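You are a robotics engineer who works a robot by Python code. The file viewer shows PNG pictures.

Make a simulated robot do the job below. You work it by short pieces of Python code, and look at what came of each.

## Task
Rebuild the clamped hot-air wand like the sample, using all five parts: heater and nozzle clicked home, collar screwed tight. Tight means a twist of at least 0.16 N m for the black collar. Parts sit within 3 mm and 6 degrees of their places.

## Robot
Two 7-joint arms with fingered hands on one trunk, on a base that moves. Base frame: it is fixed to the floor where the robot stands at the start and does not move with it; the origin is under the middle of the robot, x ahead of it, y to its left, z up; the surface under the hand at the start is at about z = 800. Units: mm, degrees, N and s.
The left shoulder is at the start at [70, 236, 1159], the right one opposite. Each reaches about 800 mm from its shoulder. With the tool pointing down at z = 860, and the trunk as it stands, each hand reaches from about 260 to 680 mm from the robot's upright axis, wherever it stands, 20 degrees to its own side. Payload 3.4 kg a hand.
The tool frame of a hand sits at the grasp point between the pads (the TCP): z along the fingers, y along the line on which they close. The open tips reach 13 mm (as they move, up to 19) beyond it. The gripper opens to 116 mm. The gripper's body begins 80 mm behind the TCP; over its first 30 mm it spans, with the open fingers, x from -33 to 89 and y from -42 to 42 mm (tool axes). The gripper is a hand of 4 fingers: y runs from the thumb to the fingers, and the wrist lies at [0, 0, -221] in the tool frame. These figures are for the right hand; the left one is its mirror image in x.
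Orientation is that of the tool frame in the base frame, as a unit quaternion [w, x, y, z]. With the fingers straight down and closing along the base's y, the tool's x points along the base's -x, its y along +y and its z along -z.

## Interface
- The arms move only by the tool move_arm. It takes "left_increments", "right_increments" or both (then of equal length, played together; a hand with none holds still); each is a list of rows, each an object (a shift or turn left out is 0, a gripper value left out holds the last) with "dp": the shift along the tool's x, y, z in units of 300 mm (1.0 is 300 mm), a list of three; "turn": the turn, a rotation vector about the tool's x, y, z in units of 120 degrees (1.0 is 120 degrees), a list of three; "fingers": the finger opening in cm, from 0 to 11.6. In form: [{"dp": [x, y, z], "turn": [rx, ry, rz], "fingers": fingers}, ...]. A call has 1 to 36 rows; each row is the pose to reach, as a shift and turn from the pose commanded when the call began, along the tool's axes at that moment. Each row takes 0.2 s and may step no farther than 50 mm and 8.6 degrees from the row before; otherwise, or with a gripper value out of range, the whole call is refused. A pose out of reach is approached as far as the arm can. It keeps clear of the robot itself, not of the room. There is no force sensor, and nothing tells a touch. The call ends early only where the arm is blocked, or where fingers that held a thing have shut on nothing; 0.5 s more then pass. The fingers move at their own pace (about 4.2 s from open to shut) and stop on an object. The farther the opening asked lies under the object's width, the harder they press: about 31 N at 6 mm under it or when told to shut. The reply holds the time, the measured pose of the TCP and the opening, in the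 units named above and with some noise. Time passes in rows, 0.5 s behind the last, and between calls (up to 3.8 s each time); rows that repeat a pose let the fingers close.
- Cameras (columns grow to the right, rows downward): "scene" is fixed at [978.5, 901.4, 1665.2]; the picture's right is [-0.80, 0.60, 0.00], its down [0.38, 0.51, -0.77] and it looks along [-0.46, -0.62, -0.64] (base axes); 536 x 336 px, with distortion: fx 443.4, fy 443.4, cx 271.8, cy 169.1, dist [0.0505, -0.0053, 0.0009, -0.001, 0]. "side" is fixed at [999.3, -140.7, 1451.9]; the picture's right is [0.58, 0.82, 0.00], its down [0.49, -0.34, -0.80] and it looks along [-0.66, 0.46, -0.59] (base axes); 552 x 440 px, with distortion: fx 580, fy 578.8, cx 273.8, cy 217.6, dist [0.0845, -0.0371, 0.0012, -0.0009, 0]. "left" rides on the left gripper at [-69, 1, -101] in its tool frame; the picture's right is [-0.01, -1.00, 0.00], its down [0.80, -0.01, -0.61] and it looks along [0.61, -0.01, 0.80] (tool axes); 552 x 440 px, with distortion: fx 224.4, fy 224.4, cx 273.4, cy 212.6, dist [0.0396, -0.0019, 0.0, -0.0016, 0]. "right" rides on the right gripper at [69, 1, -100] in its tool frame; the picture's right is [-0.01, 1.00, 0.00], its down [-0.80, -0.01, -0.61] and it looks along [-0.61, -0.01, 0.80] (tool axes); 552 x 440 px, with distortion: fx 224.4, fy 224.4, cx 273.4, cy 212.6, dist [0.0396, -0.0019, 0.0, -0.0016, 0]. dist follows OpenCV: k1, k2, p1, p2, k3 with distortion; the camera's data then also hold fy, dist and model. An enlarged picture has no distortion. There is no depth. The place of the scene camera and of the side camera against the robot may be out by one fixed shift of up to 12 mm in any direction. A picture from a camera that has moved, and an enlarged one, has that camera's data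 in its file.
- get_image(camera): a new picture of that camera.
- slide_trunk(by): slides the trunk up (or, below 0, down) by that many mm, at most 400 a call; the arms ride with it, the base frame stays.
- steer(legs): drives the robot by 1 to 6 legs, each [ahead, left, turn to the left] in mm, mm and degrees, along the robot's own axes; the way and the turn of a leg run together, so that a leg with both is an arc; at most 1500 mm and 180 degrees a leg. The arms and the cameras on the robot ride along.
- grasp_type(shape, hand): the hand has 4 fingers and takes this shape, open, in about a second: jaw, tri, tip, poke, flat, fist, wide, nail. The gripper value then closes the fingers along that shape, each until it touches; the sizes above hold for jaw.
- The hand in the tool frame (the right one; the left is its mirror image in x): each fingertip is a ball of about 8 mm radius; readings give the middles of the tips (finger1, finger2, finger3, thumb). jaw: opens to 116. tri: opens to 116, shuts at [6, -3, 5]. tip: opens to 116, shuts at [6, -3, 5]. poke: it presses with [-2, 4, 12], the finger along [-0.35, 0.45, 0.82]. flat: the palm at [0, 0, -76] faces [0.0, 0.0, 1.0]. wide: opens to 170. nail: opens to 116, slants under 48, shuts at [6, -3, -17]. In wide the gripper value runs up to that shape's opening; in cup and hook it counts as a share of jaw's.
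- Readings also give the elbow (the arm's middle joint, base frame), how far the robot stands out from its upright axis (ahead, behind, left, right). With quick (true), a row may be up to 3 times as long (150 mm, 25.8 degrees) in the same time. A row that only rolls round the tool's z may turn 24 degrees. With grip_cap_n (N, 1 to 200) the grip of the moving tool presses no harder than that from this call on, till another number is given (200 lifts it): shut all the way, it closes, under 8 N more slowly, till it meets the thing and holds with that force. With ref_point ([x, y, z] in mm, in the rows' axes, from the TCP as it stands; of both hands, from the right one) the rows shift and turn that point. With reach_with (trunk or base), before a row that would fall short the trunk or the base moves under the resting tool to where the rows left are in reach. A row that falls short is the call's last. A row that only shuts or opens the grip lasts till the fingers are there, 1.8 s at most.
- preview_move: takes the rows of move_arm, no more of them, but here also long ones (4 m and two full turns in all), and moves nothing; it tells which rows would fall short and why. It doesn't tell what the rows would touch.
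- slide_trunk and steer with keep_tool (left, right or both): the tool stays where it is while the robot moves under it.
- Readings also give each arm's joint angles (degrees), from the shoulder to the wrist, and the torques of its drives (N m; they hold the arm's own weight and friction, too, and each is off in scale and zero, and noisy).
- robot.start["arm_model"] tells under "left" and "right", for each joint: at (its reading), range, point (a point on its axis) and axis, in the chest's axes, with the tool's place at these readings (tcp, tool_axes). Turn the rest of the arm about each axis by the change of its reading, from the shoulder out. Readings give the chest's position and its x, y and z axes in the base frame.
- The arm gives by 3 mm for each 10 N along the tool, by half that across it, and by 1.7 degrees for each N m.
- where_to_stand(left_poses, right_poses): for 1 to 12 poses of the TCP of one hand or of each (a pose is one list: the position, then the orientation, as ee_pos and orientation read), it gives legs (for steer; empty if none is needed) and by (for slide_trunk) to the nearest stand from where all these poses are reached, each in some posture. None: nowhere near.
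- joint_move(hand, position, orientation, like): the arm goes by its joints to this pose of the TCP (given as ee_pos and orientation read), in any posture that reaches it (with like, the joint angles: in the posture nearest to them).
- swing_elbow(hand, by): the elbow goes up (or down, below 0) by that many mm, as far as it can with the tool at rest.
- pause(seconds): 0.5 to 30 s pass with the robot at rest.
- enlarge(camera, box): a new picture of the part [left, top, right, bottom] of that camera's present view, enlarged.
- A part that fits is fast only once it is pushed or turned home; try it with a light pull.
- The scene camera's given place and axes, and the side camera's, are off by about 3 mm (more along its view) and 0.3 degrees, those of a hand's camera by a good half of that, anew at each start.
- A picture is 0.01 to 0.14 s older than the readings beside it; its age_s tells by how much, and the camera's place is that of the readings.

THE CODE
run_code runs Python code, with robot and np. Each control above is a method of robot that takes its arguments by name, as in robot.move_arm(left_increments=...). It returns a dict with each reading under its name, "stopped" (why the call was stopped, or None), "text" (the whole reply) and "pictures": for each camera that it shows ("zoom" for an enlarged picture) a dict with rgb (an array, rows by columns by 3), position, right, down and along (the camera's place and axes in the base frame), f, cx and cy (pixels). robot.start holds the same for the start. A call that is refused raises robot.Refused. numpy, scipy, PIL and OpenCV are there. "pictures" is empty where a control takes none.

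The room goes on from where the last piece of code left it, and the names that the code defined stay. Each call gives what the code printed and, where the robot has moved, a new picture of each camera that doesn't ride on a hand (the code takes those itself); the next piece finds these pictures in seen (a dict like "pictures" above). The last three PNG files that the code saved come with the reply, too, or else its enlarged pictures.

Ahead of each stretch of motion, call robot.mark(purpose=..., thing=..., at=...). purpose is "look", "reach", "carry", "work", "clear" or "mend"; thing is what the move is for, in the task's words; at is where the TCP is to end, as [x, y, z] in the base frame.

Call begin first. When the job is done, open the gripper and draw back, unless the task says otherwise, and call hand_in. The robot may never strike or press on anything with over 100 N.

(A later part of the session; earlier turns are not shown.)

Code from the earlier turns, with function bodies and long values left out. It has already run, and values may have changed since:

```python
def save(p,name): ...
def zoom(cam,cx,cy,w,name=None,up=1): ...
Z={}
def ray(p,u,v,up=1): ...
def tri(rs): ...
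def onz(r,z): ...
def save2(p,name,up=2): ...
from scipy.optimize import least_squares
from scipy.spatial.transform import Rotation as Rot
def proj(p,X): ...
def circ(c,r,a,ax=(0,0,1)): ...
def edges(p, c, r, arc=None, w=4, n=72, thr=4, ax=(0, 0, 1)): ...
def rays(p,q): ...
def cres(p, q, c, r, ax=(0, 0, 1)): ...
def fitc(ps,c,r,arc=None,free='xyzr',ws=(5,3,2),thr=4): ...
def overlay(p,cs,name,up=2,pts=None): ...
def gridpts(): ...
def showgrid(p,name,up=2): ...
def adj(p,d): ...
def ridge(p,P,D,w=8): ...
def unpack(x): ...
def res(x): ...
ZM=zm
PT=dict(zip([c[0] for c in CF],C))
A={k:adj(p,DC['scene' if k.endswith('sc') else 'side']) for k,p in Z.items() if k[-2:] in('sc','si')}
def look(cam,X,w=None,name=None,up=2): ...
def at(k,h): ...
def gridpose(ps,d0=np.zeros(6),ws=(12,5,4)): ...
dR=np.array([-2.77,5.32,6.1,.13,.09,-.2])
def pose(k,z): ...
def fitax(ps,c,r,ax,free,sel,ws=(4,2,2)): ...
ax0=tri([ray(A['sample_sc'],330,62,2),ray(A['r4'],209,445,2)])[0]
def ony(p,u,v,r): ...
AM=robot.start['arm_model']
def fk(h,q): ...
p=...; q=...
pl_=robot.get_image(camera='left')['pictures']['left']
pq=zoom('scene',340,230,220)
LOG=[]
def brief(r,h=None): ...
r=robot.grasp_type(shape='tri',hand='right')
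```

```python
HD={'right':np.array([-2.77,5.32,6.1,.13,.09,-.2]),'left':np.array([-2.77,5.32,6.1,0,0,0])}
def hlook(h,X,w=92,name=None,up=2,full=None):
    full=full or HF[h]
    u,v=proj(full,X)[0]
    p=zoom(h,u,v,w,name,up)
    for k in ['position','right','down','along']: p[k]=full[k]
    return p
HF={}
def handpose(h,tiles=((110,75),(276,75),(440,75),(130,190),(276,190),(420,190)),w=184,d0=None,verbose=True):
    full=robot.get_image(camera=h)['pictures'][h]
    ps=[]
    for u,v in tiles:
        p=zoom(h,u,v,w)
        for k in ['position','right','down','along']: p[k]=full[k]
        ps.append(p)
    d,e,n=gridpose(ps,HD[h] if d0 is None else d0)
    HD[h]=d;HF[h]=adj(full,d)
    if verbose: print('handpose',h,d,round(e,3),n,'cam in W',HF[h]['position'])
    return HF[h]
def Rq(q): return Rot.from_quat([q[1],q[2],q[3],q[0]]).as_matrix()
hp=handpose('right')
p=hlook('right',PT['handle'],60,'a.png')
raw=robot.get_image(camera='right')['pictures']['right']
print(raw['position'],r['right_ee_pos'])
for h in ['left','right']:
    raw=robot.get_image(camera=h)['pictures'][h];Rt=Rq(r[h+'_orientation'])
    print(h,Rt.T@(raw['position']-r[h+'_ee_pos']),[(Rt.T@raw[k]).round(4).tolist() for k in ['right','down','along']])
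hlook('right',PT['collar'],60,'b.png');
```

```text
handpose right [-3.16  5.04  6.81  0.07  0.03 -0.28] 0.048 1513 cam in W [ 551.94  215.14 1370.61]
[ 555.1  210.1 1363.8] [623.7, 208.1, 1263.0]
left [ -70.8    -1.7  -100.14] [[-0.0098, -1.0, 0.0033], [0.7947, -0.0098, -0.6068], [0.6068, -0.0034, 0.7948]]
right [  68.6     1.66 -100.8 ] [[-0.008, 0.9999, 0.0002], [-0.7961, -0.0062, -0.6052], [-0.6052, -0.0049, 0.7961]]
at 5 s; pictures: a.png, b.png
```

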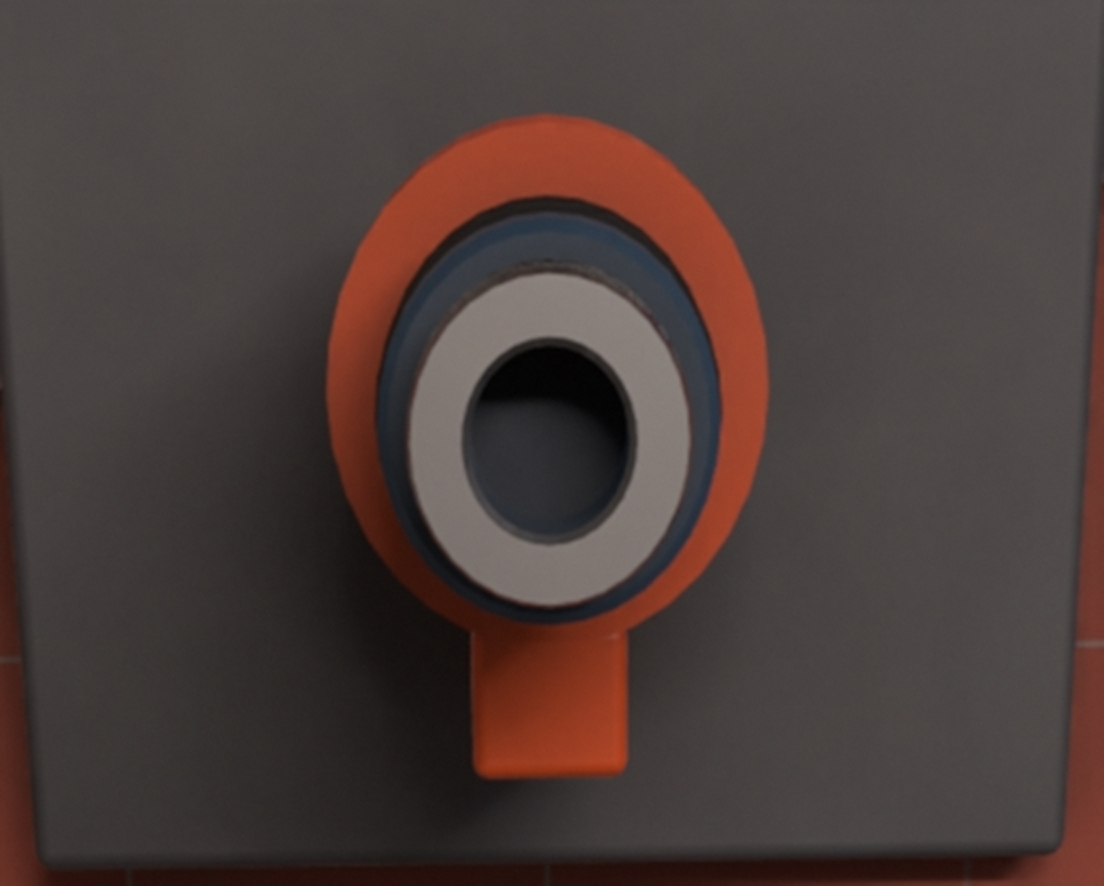

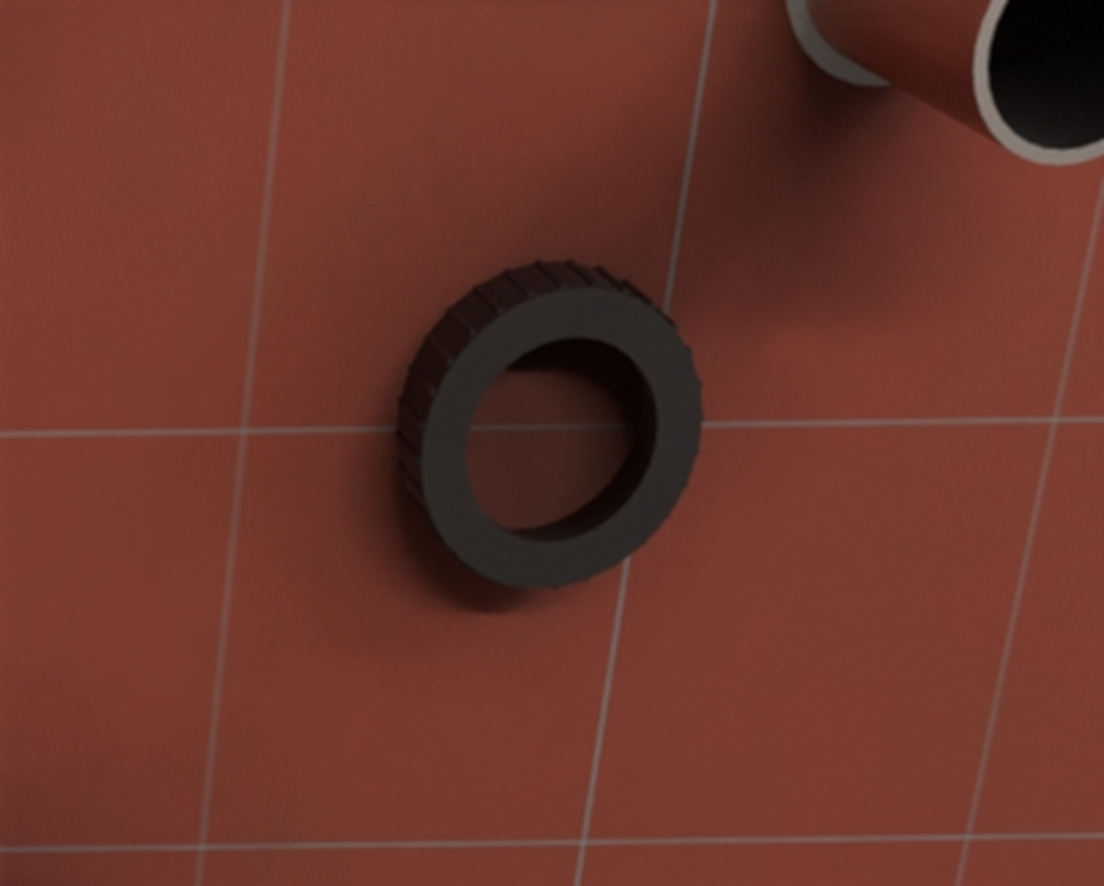

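```python
from scipy.spatial.transform import Slerp
R0=Rq([0,0,1,0])
CMD={'right':[np.array([623.9,208.5,1263.3]),Rq([0.0,0.001,1,-0.001])],'left':[np.array([531.6,622.2,1251.8]),Rq([-0.001,0,1,-0.002])]}
OFF={'right':np.array([-3.,5.2,6.5]),'left':np.array([-3.,5.2,6.5])}  # W = base + OFF
def Rz(deg): return Rot.from_euler('z',deg,degrees=True).as_matrix()
def torows(h,poses,fing=None):
    p0,Rc=CMD[h];rows=[]
    for i,(p,Rm) in enumerate(poses):
        row={'dp':(Rc.T@(p-p0)/300).tolist(),'turn':(np.degrees(Rot.from_matrix(Rc.T@Rm).as_rotvec())/120).tolist()}
        f=fing[i] if isinstance(fing,(list,np.ndarray)) else fing
        if f is not None: row['fingers']=float(f)/10
        rows.append(row)
    return rows
def path(h,wps,R1=None,step=35,n=None,rad=0,astep=7.5,rspan=(0,1)):
    p0,Rc=CMD[h];P=[p0]+[np.array(w,float) for w in wps];R1=Rc if R1 is None else R1
    pts=[P[0]]
    for i in range(1,len(P)-1):
        a=P[i-1]-P[i];b=P[i+1]-P[i];ri=rad[i-1] if isinstance(rad,(list,tuple)) else rad
        ra=min(ri,np.linalg.norm(a)*(0.5 if i>1 else .95));rb=min(ri,np.linalg.norm(b)*(0.5 if i<len(P)-2 else .95))
        A_=P[i]+a/np.linalg.norm(a)*ra;B_=P[i]+b/np.linalg.norm(b)*rb
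        for t in np.linspace(0,1,12): pts.append((1-t)**2*A_+2*t*(1-t)*P[i]+t*t*B_)
    pts.append(P[-1]);pts=np.array(pts);s=np.r_[0,np.cumsum(np.linalg.norm(np.diff(pts,axis=0),axis=1)+1e-9)]
    rv=Rot.from_matrix(Rc.T@R1).as_rotvec();ang=np.degrees(np.linalg.norm(rv))/(rspan[1]-rspan[0])
    n=n or max(2,int(np.ceil(1.5*max(s[-1]/step,ang/astep))))
    t=np.arange(1,n+1)/n;u=3*t*t-2*t**3
    return [(np.array([np.interp(x*s[-1],s,pts[:,k]) for k in range(3)]),Rc@Rot.from_rotvec(rv*np.clip((x-rspan[0])/(rspan[1]-rspan[0]),0,1)).as_matrix()) for x in u]
def go(h,poses,fing=None,quiet=False,**kw):
    r=robot.move_arm(**{h+'_increments':torows(h,poses,fing)},**kw)
    CMD[h]=[poses[-1][0].copy(),poses[-1][1].copy()]
    if quiet: LOG.append(r)
    else: brief(r,h)
    print('cmd',CMD[h][0],'meas-cmd',np.array(r[h+'_ee_pos'])-CMD[h][0],'rot',np.degrees(Rot.from_matrix(Rq(r[h+'_orientation'])@CMD[h][1].T).as_rotvec()),'stopped',r['stopped'])
    if r['stopped']: print(r['text'])
    return r
def prev(h,poses): print(robot.preview_move(**{h+'_increments':torows(h,poses)})['text'])
tgt=PT['heater']-OFF['right']-R0@[6,-3,0]+[0,0,45]
ps=path('right',[tgt+[0,0,90],tgt],R0,step=42,rad=80);print(len(ps));prev('right',ps)
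robot.mark(purpose='reach',thing='heater',at=(tgt-[0,0,55]).tolist())
r=go('right',ps,45);print(r['text'][-300:]);print(r['pictures'].keys())
save2(robot.get_image(camera='right')['pictures']['right'],'a.png')
look('side',PT['heater']+[0,0,40],150,'b.png');look('scene',PT['heater']+[0,0,40],110,'c.png');
```

```text
13
every row is in reach
right fingertips at the last pose, as now bent (base frame): [[611.0, 175.0, 920.0], [649.0, 175.0, 920.0], [649.0, 43.0, 920.0], [611.0, 43.0, 920.0]]
t 9.3 stopped None
right [630.5, 108.9, 924.7] [0.0, 0.001, 1.0, -0.001] open 43.8 tri 
  tips [[19.2, 30.3, 5.1], [-18.7, 29.3, 5.5], [-19.4, -30.4, 4.8], [19.1, -30.4, 4.9]] 
  q [81.1, 28.8, -97.6, 86.2, 82.8, -77.7, -31.3] tq [16.06, -1.04, 6.91, 1.42, -0.01, -0.19, 0.04] elbow [449.7, -130.3, 1214.3]
base [130.2, 213.0, -0.1] chest [133.1, 214.7, 1259.5]
cmd [632.59 109.39 925.01] meas-cmd [-2.09 -0.49 -0.31] rot [-0.11  0.   -0.11] stopped None
low a turn about the tool's z of: [200.0, -140.0]
trunk travel left (down, up): [-765.0, 175.0]
robot x, y, heading: [130.2, 213.0, -0.1]
stands out: [549.0, 263.0, 542.0, 410.0]
chest position: [133.1, 214.7, 1259.5]
chest axes: [[1.0, -0.0009, -0.0026], [0.0009, 1.0, -0.001], [0.0026, 0.001, 1.0]]
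dict_keys([])
at 9 s; pictures: scene, side, a.png, b.png, c.png
```

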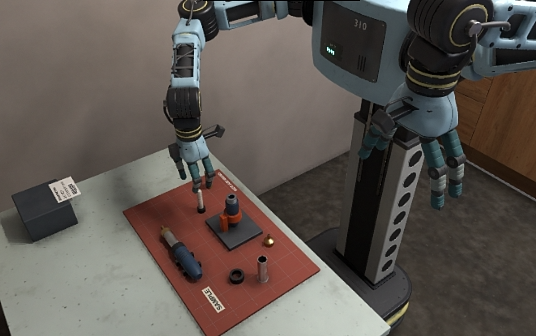

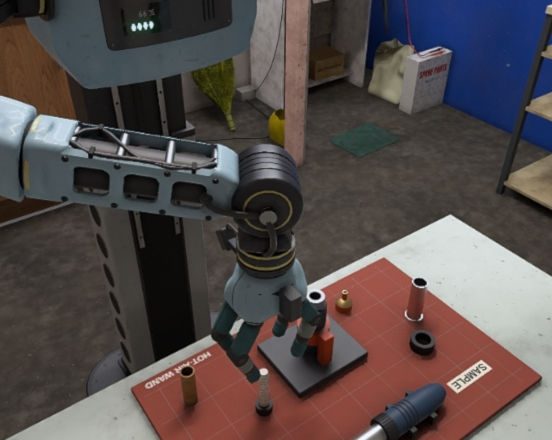

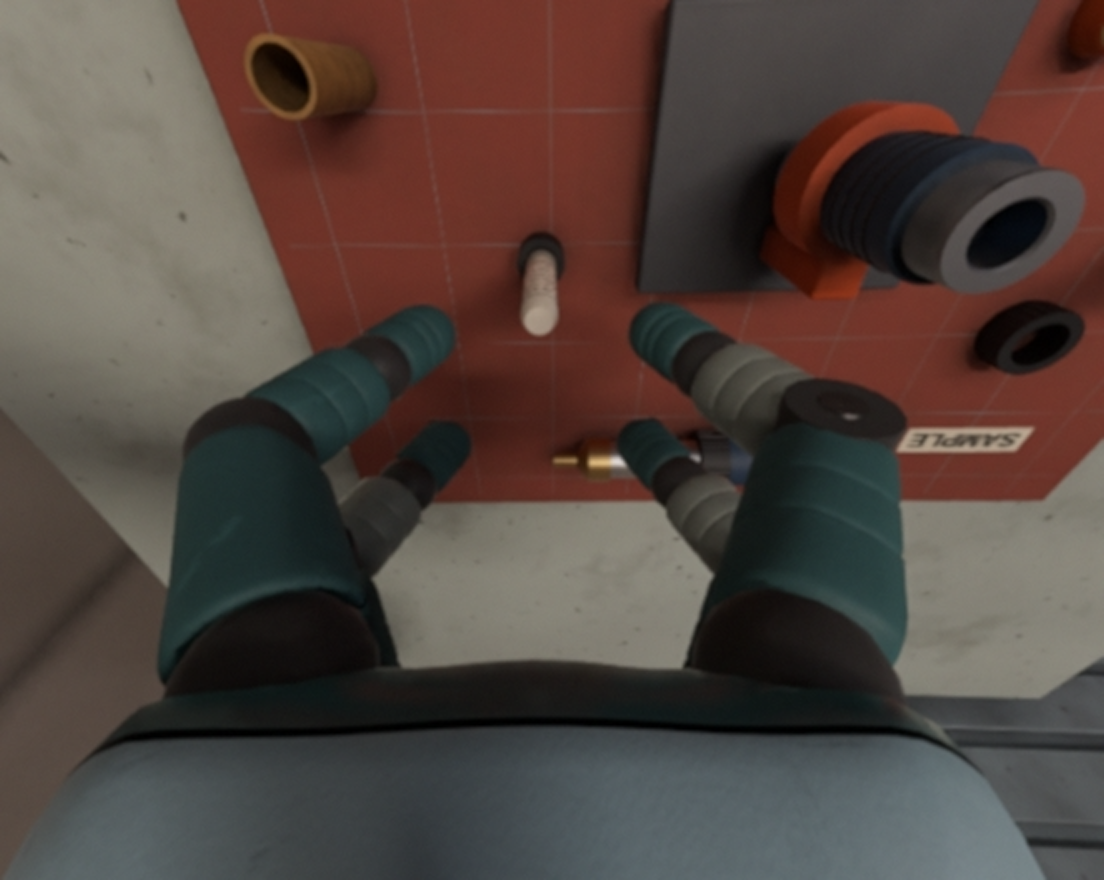

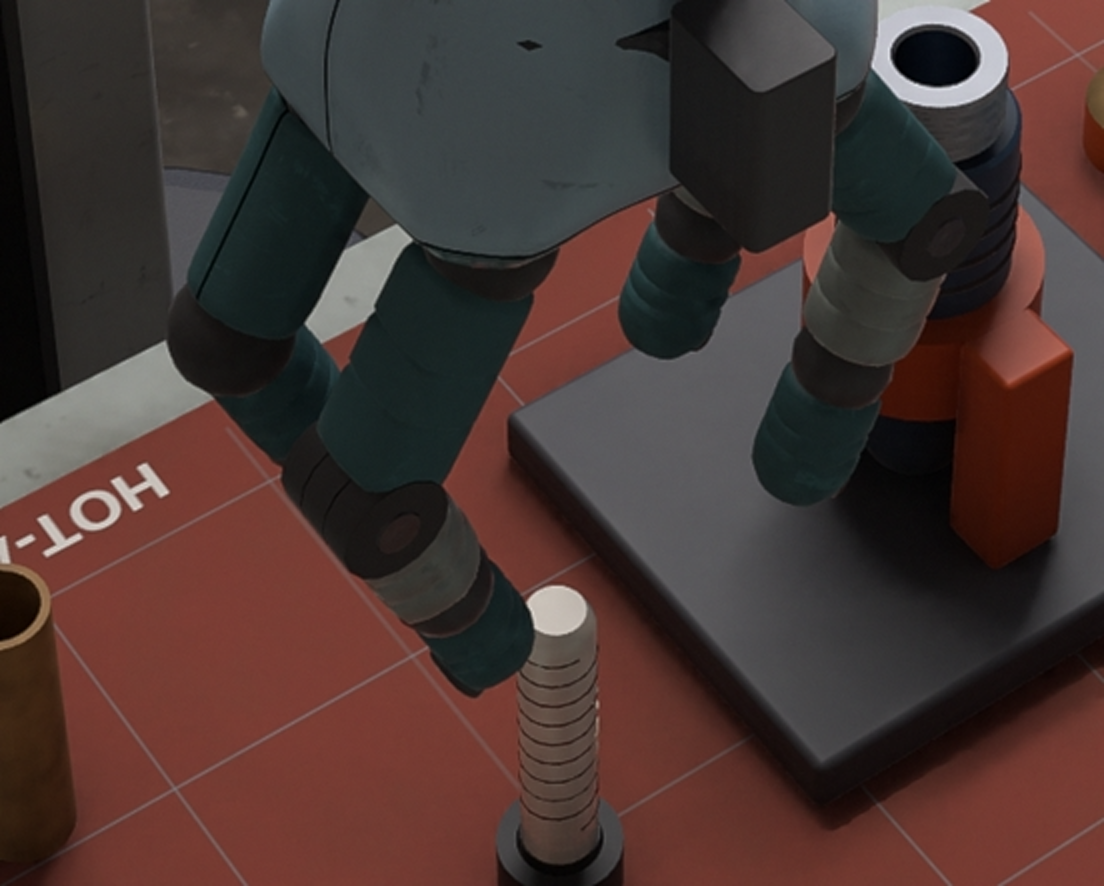

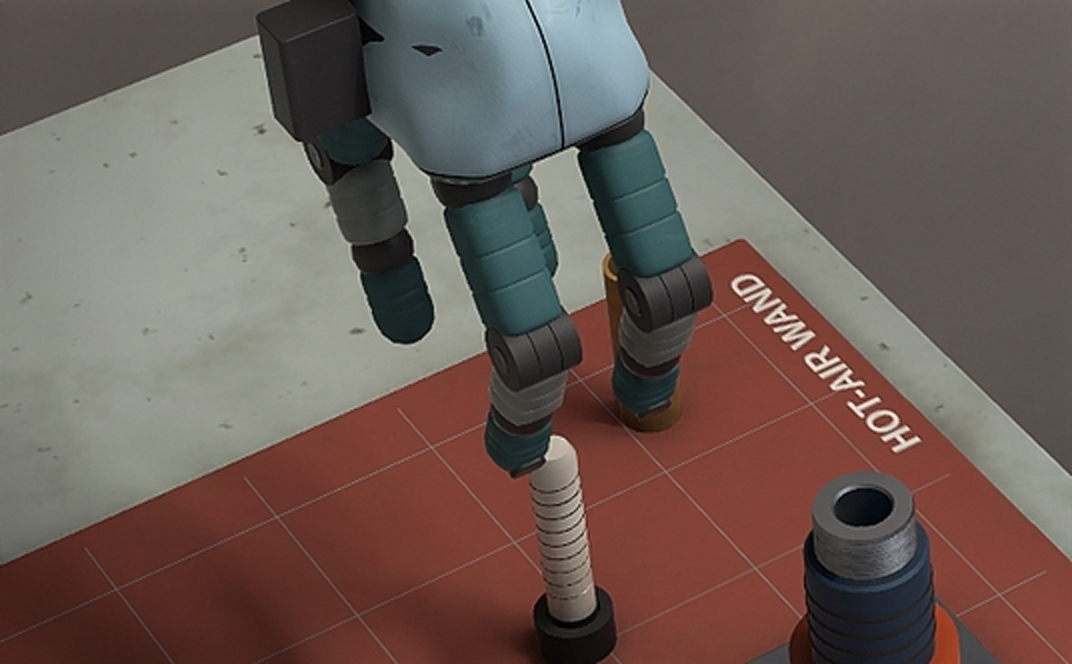

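```python
hp=handpose('right')
CAMT={'right':(np.array([69,1,-100.4]),np.array([[-0.008,0.9999,0.0002],[-0.7961,-0.0062,-0.6052],[-0.6052,-0.0049,0.7961]])),
      'left':(np.array([-69.3,1,-100.7]),np.array([[-0.0098,-1.0,0.0033],[0.7947,-0.0098,-0.6068],[0.6068,-0.0034,0.7948]]))}
def toolW(h,f=None):
    f=f or HF[h];M=np.array([f['right'],f['down'],f['along']]);Rt=Rot.from_matrix(M.T@CAMT[h][1]).as_matrix()
    return f['position']-Rt@CAMT[h][0],Rt
tp,Rt=toolW('right');print(tp,np.degrees(Rot.from_matrix(Rt@R0.T).as_rotvec()),'tp-cmd',tp-CMD['right'][0])
tipsW=tp+np.array(r['right_fingertips'])@Rt.T
V={'side':look('side',tipsW.mean(0),110),'scene':look('scene',tipsW.mean(0),90),'hand':hlook('right',tipsW.mean(0),200)}
for (k,p),nm in zip(V.items(),['a.png','b.png','c.png']):
    overlay(p,[(c,8,p['position']-c) for c in tipsW],nm)
```

```text
handpose right [-3.67  5.33  6.51 -0.    0.02 -0.26] 0.02 535 cam in W [ 558.33  115.43 1032.51]
[627.26 113.89 932.07] [-0.03  0.04 -0.4 ] tp-cmd [-5.34  4.51  7.05]
at 9 s; pictures: a.png, b.png, c.png
```

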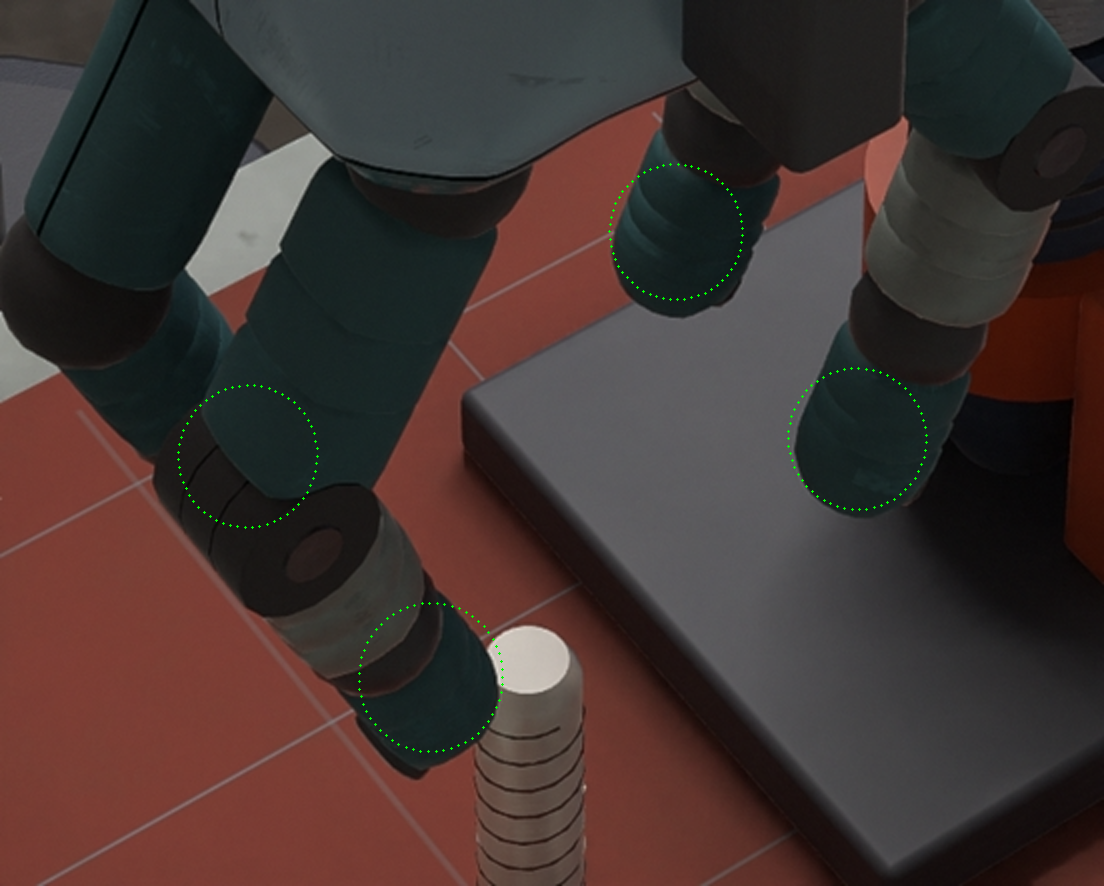

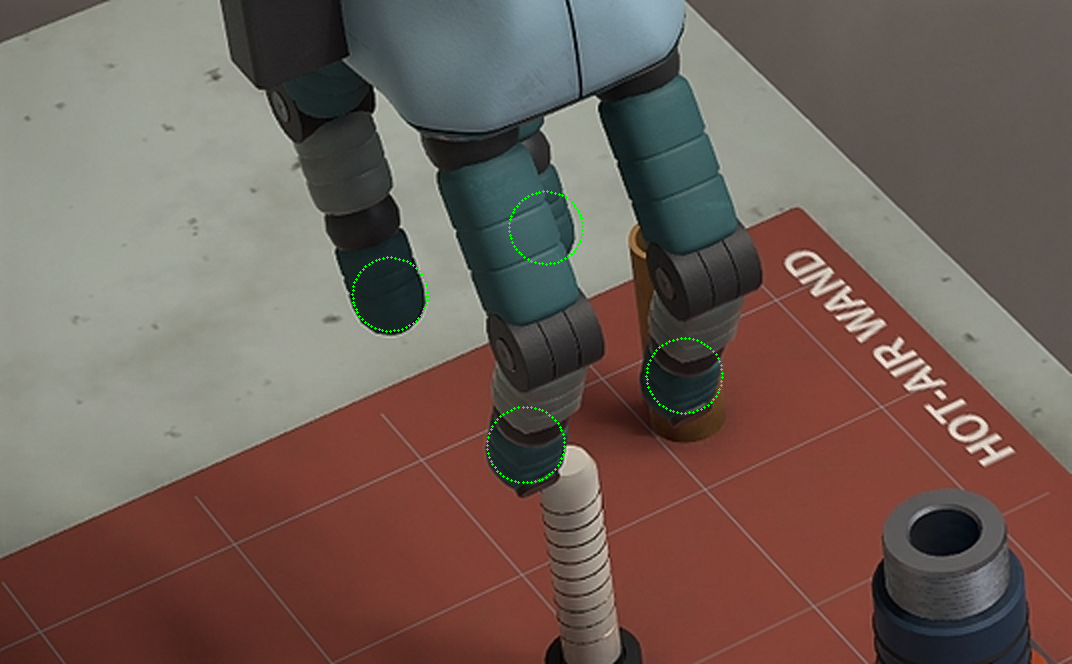

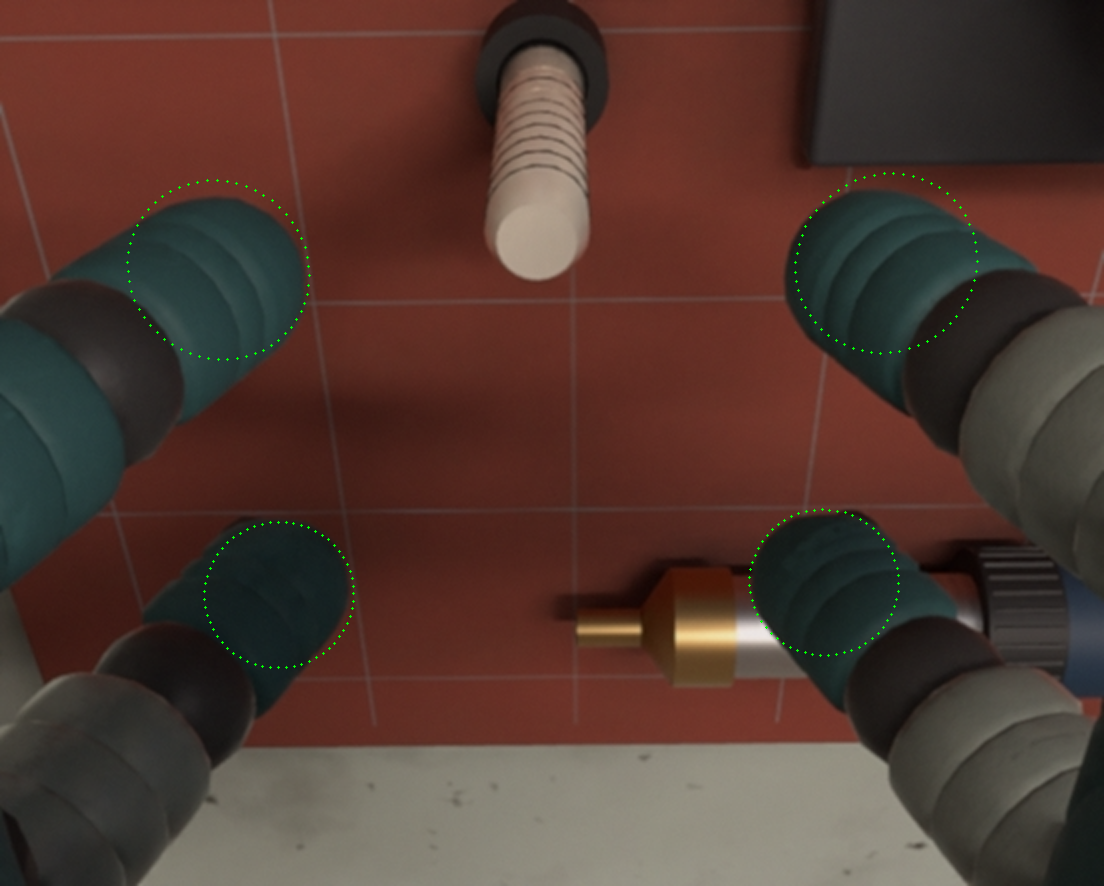

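```python
def sph_edges(p,c,r,ang,w):
    ax=p['position']-c;e=edges(p,c,r,None,w,n=120,ax=ax);q=proj(p,c)[0]
    a=np.degrees(np.arctan2(-(e[:,1]-q[1]),e[:,0]-q[0]))   # image angle, counter-clockwise from right
    return e[((a-ang[0])%360)<=((ang[1]-ang[0])%360)]
def fittips(V,tips,spec,r0=7.8,ws=(10,5,3)):
    x=np.r_[np.array(tips).ravel(),r0];x00=x.copy()
    for w in ws:
        E=[(i,V[k],sph_edges(V[k],x[3*i:3*i+3],x[-1],a,w*(0.5 if k=='scene' and w>4 else 1))) for i,k,a in spec]
        def f(x):
            d=(x-x00)[:-1].reshape(-1,3)
            return np.r_[np.concatenate([cres(p,e,x[3*i:3*i+3],x[-1],p['position']-x[3*i:3*i+3]) for i,p,e in E if len(e)]),(d-d.mean(0)).ravel()*0.5]
        s=least_squares(f,x,loss='soft_l1',f_scale=.7);x=s.x
    return x[:-1].reshape(-1,3),x[-1],np.median(abs(s.fun))
spec=[(0,'side',(170,290)),(1,'side',(170,290)),(2,'side',(-70,20)),(2,'scene',(200,10)),(3,'scene',(-40,10)),(1,'scene',(180,230)),
(0,'hand',(75,215)),(3,'hand',(-35,105)),(1,'hand',(100,205)),(2,'hand',(-30,80))]
tw,rr,e=fittips(V,tipsW,spec);print((tw-tp)@Rt,rr,e)
for (k,p),nm in zip(V.items(),['a.png','b.png','c.png']):
    overlay(p,[(c,rr,p['position']-c) for c in tw],nm)
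```

```text
[[ 17.53  29.25   6.48]
 [-19.58  29.32   6.51]
 [-19.73 -30.85   6.46]
 [ 17.45 -30.8    6.11]] 7.668199397844964 0.19423974079266987
at 9 s; pictures: a.png, b.png, c.png
```

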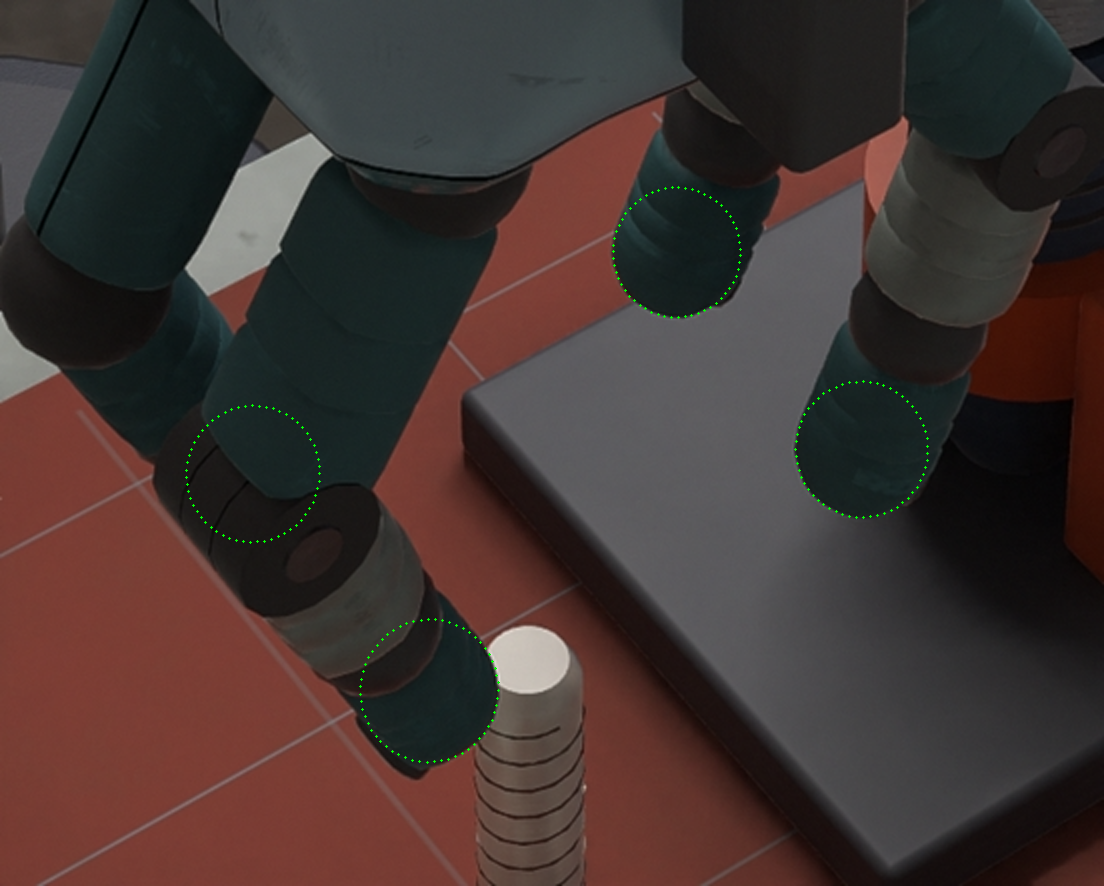

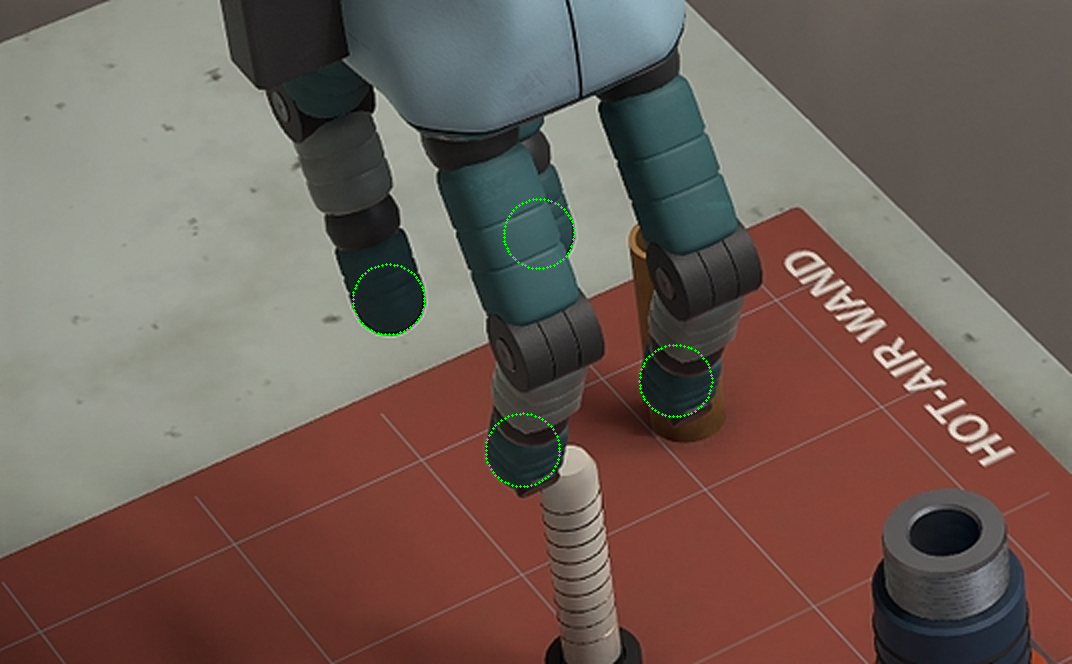

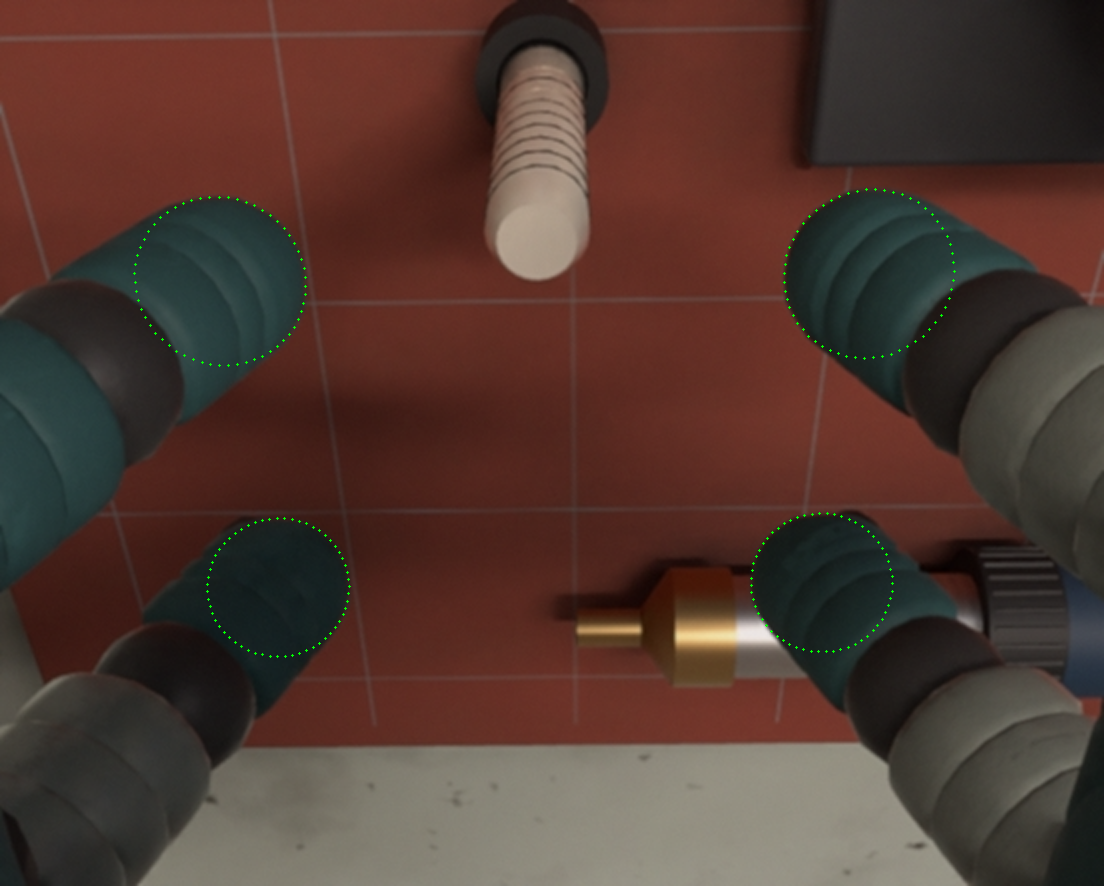

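```python
CAMT['right']=(np.array([70.08,1.77,-101.7]),CAMT['right'][1])
PIN={'right':np.array([18.7,0,5.]),'left':np.array([-18.7,0,5.])}
TW={}
def where(h,**kw):
    handpose(h,**kw);tp,Rt=toolW(h);TW[h]=(tp,Rt);OFF[h]=tp-CMD[h][0]
    print('tool W',tp,'rot err',np.degrees(Rot.from_matrix(Rt@CMD[h][1].T).as_rotvec()),'W-cmd',OFF[h],'pinch W',tp+Rt@PIN[h])
    return tp,Rt
where('right')
gW=at('heater',60)
tgt=gW-R0@PIN['right']-OFF['right']
robot.mark(purpose='reach',thing='heater',at=tgt.tolist())
r=go('right',path('right',[tgt+[0,0,30],tgt],R0,n=6,rad=15),26)
tp,Rt=where('right');print('err',tp+Rt@PIN['right']-gW)
hlook('right',gW,200,'a.png');look('side',gW,92,'b.png');look('scene',gW,90,'c.png');
```

```text
handpose right [-3.67  5.33  6.51 -0.    0.02 -0.26] 0.019 454 cam in W [ 558.33  115.43 1032.51]
tool W [628.33 113.12 930.77] rot err [-0.03  0.04 -0.4 ] W-cmd [-4.26  3.73  5.76] pinch W [609.63 113.24 925.78]
t 11.2 stopped None
right [645.3, 107.3, 872.0] [-0.003, 0.001, 1.0, -0.001] open 27.2 tri 
  tips [[19.1, 27.2, 6.3], [-19.6, 20.9, 4.6], [-18.6, -20.5, 4.2], [18.7, -20.1, 5.2]] 
  q [77.2, 24.6, -100.9, 76.8, 81.9, -71.7, -35.4] tq [16.32, -1.25, 6.13, 1.02, -0.05, -0.14, 0.05] elbow [451.5, -109.7, 1194.4]
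base [130.3, 213.0, -0.1] chest [134.6, 214.1, 1258.7]
cmd [646.55 107.86 872.82] meas-cmd [-1.25 -0.56 -0.82] rot [-0.11  0.34 -0.11] stopped None
handpose right [-2.31  3.98  6.71  0.13  0.17 -0.28] 0.02 244 cam in W [572.19 113.28 980.81]
tool W [642.17 111.   879.05] rot err [-0.03  0.05 -0.38] W-cmd [-4.38  3.15  6.22] pinch W [623.47 111.12 874.06]
err [-0.12 -0.46  0.48]
at 12 s; pictures: scene, side, a.png, b.png, c.png
```

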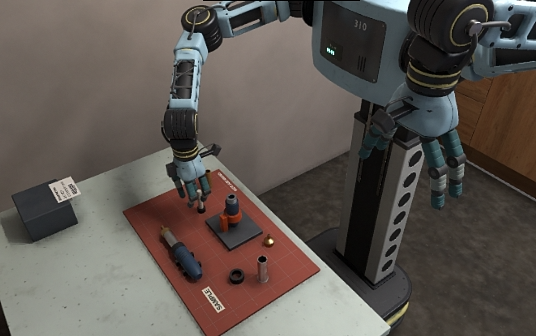

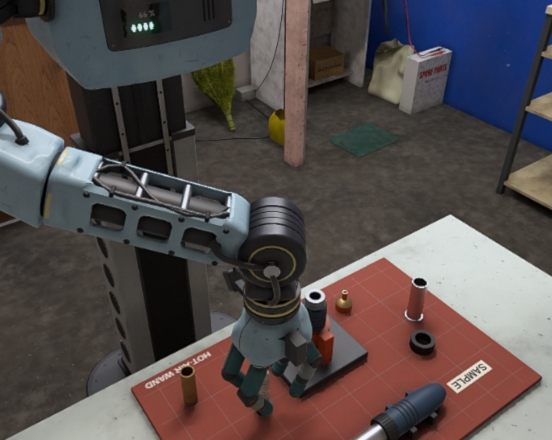

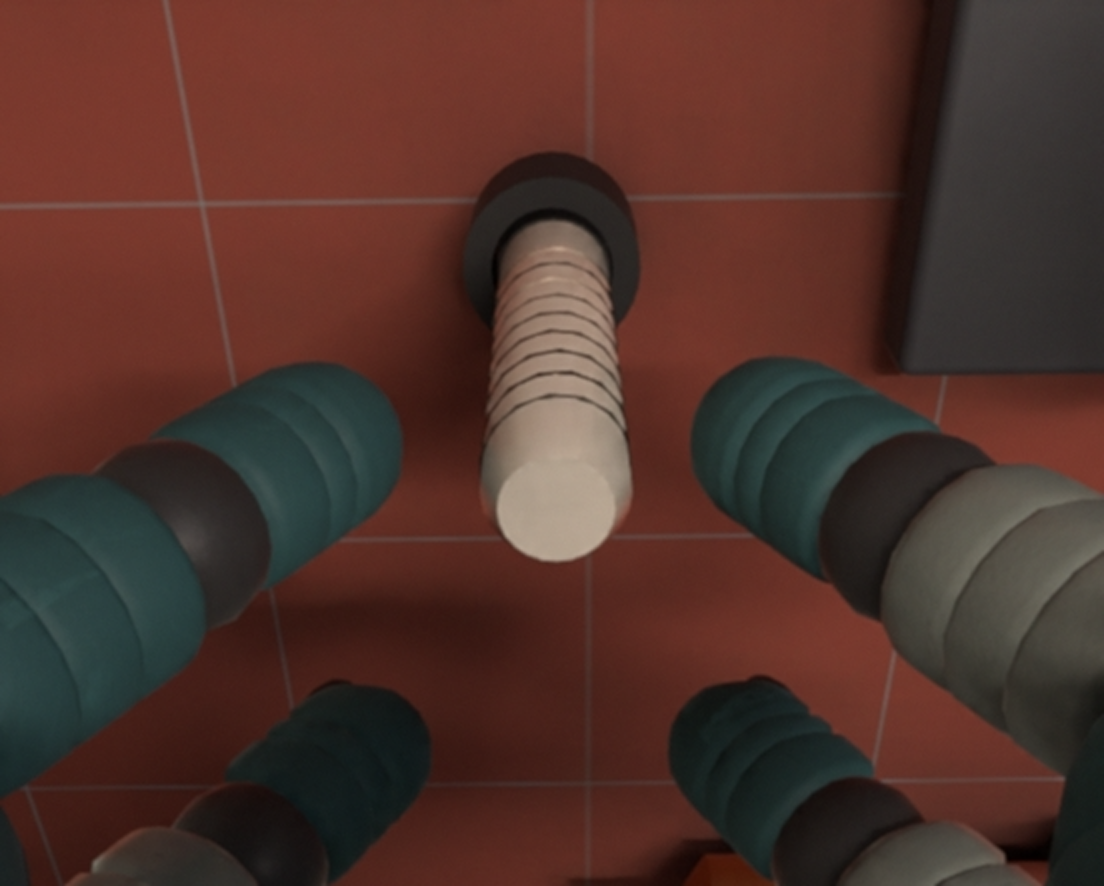

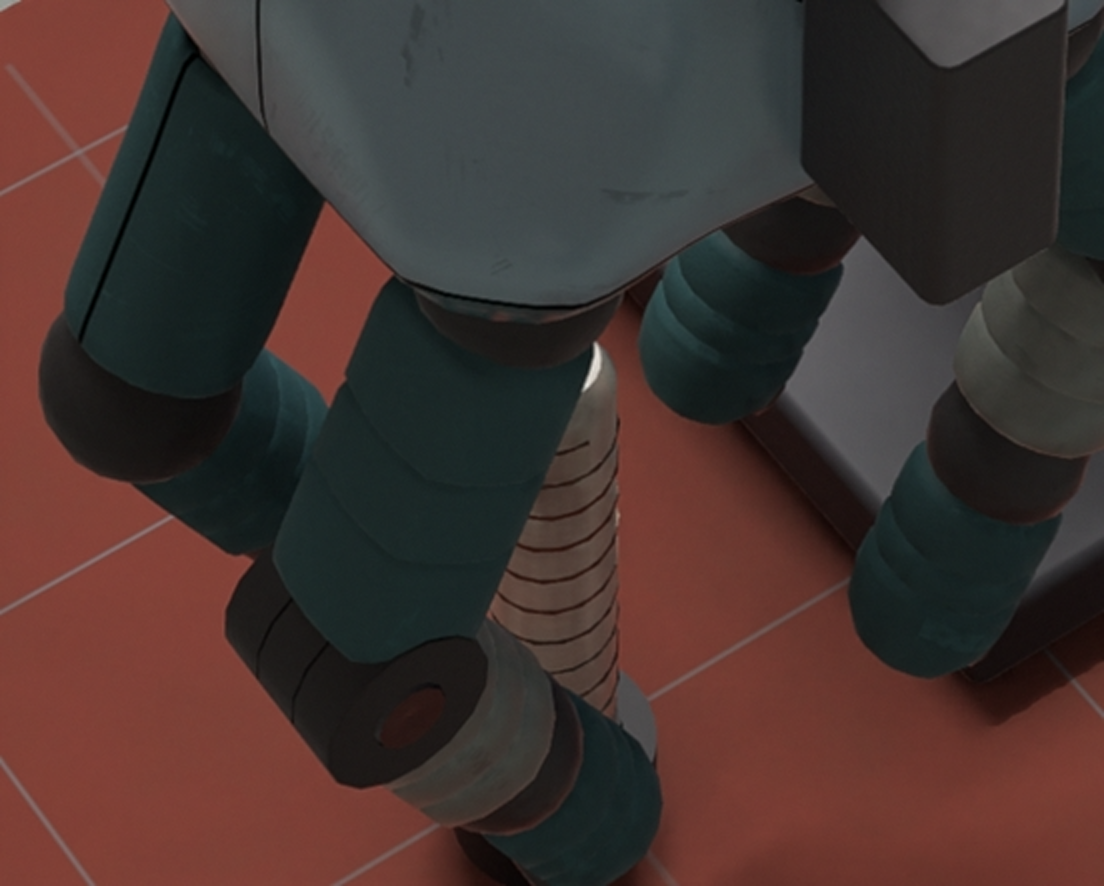

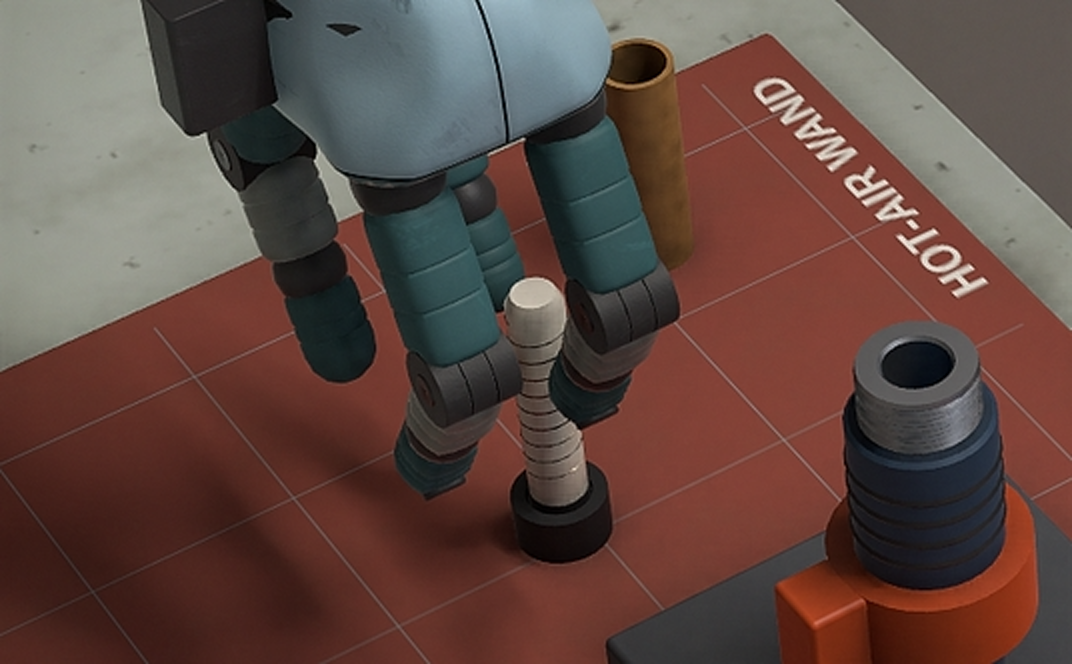

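```python
p1=CMD['right'][0]+[0.1,0.6,0]
r=go('right',[(p1,R0)]*3,[20,0,0],grip_cap_n=14)
tp,Rt=where('right');print('err',tp+Rt@PIN['right']-gW)
ph=hlook('right',gW,200,'a.png');ps_=look('side',gW,92,'b.png');pc=look('scene',gW,90,'c.png');
print(fitc([ph,pc],PT['heater'],5,ws=(5,3,2)),PT['heater'])
```

```text
t 14.6 stopped None
right [642.9, 107.0, 873.7] [-0.002, 0.001, 1.0, -0.001] open 7.7 tri 
  tips [[18.7, 10.5, 4.0], [-20.1, 5.6, 5.6], [-19.0, -4.6, 5.1], [18.9, -13.4, 3.1]] 
  q [77.2, 24.5, -100.9, 76.8, 81.8, -71.7, -35.3] tq [16.19, -0.89, 6.34, 1.3, -0.02, -0.18, 0.08] elbow [453.0, -109.8, 1195.2]
base [130.2, 213.0, -0.1] chest [132.8, 215.6, 1258.0]
cmd [646.65 108.46 872.82] meas-cmd [-3.75 -1.46  0.88] rot [-0.11  0.23 -0.11] stopped None
handpose right [-2.98  4.06  6.82  0.06  0.07 -0.35] 0.013 222 cam in W [572.32 113.96 980.92]
tool W [642.28 111.68 879.15] rot err [-0.02  0.06 -0.4 ] W-cmd [-4.38  3.22  6.33] pinch W [623.57 111.8  874.17]
err [-0.02  0.22  0.59]
(array([624.19, 110.06, 887.6 ,   5.02]), 0.12, [69, 66]) [623.59 111.59 886.51]
at 15 s; pictures: scene, side, a.png, b.png, c.png
```

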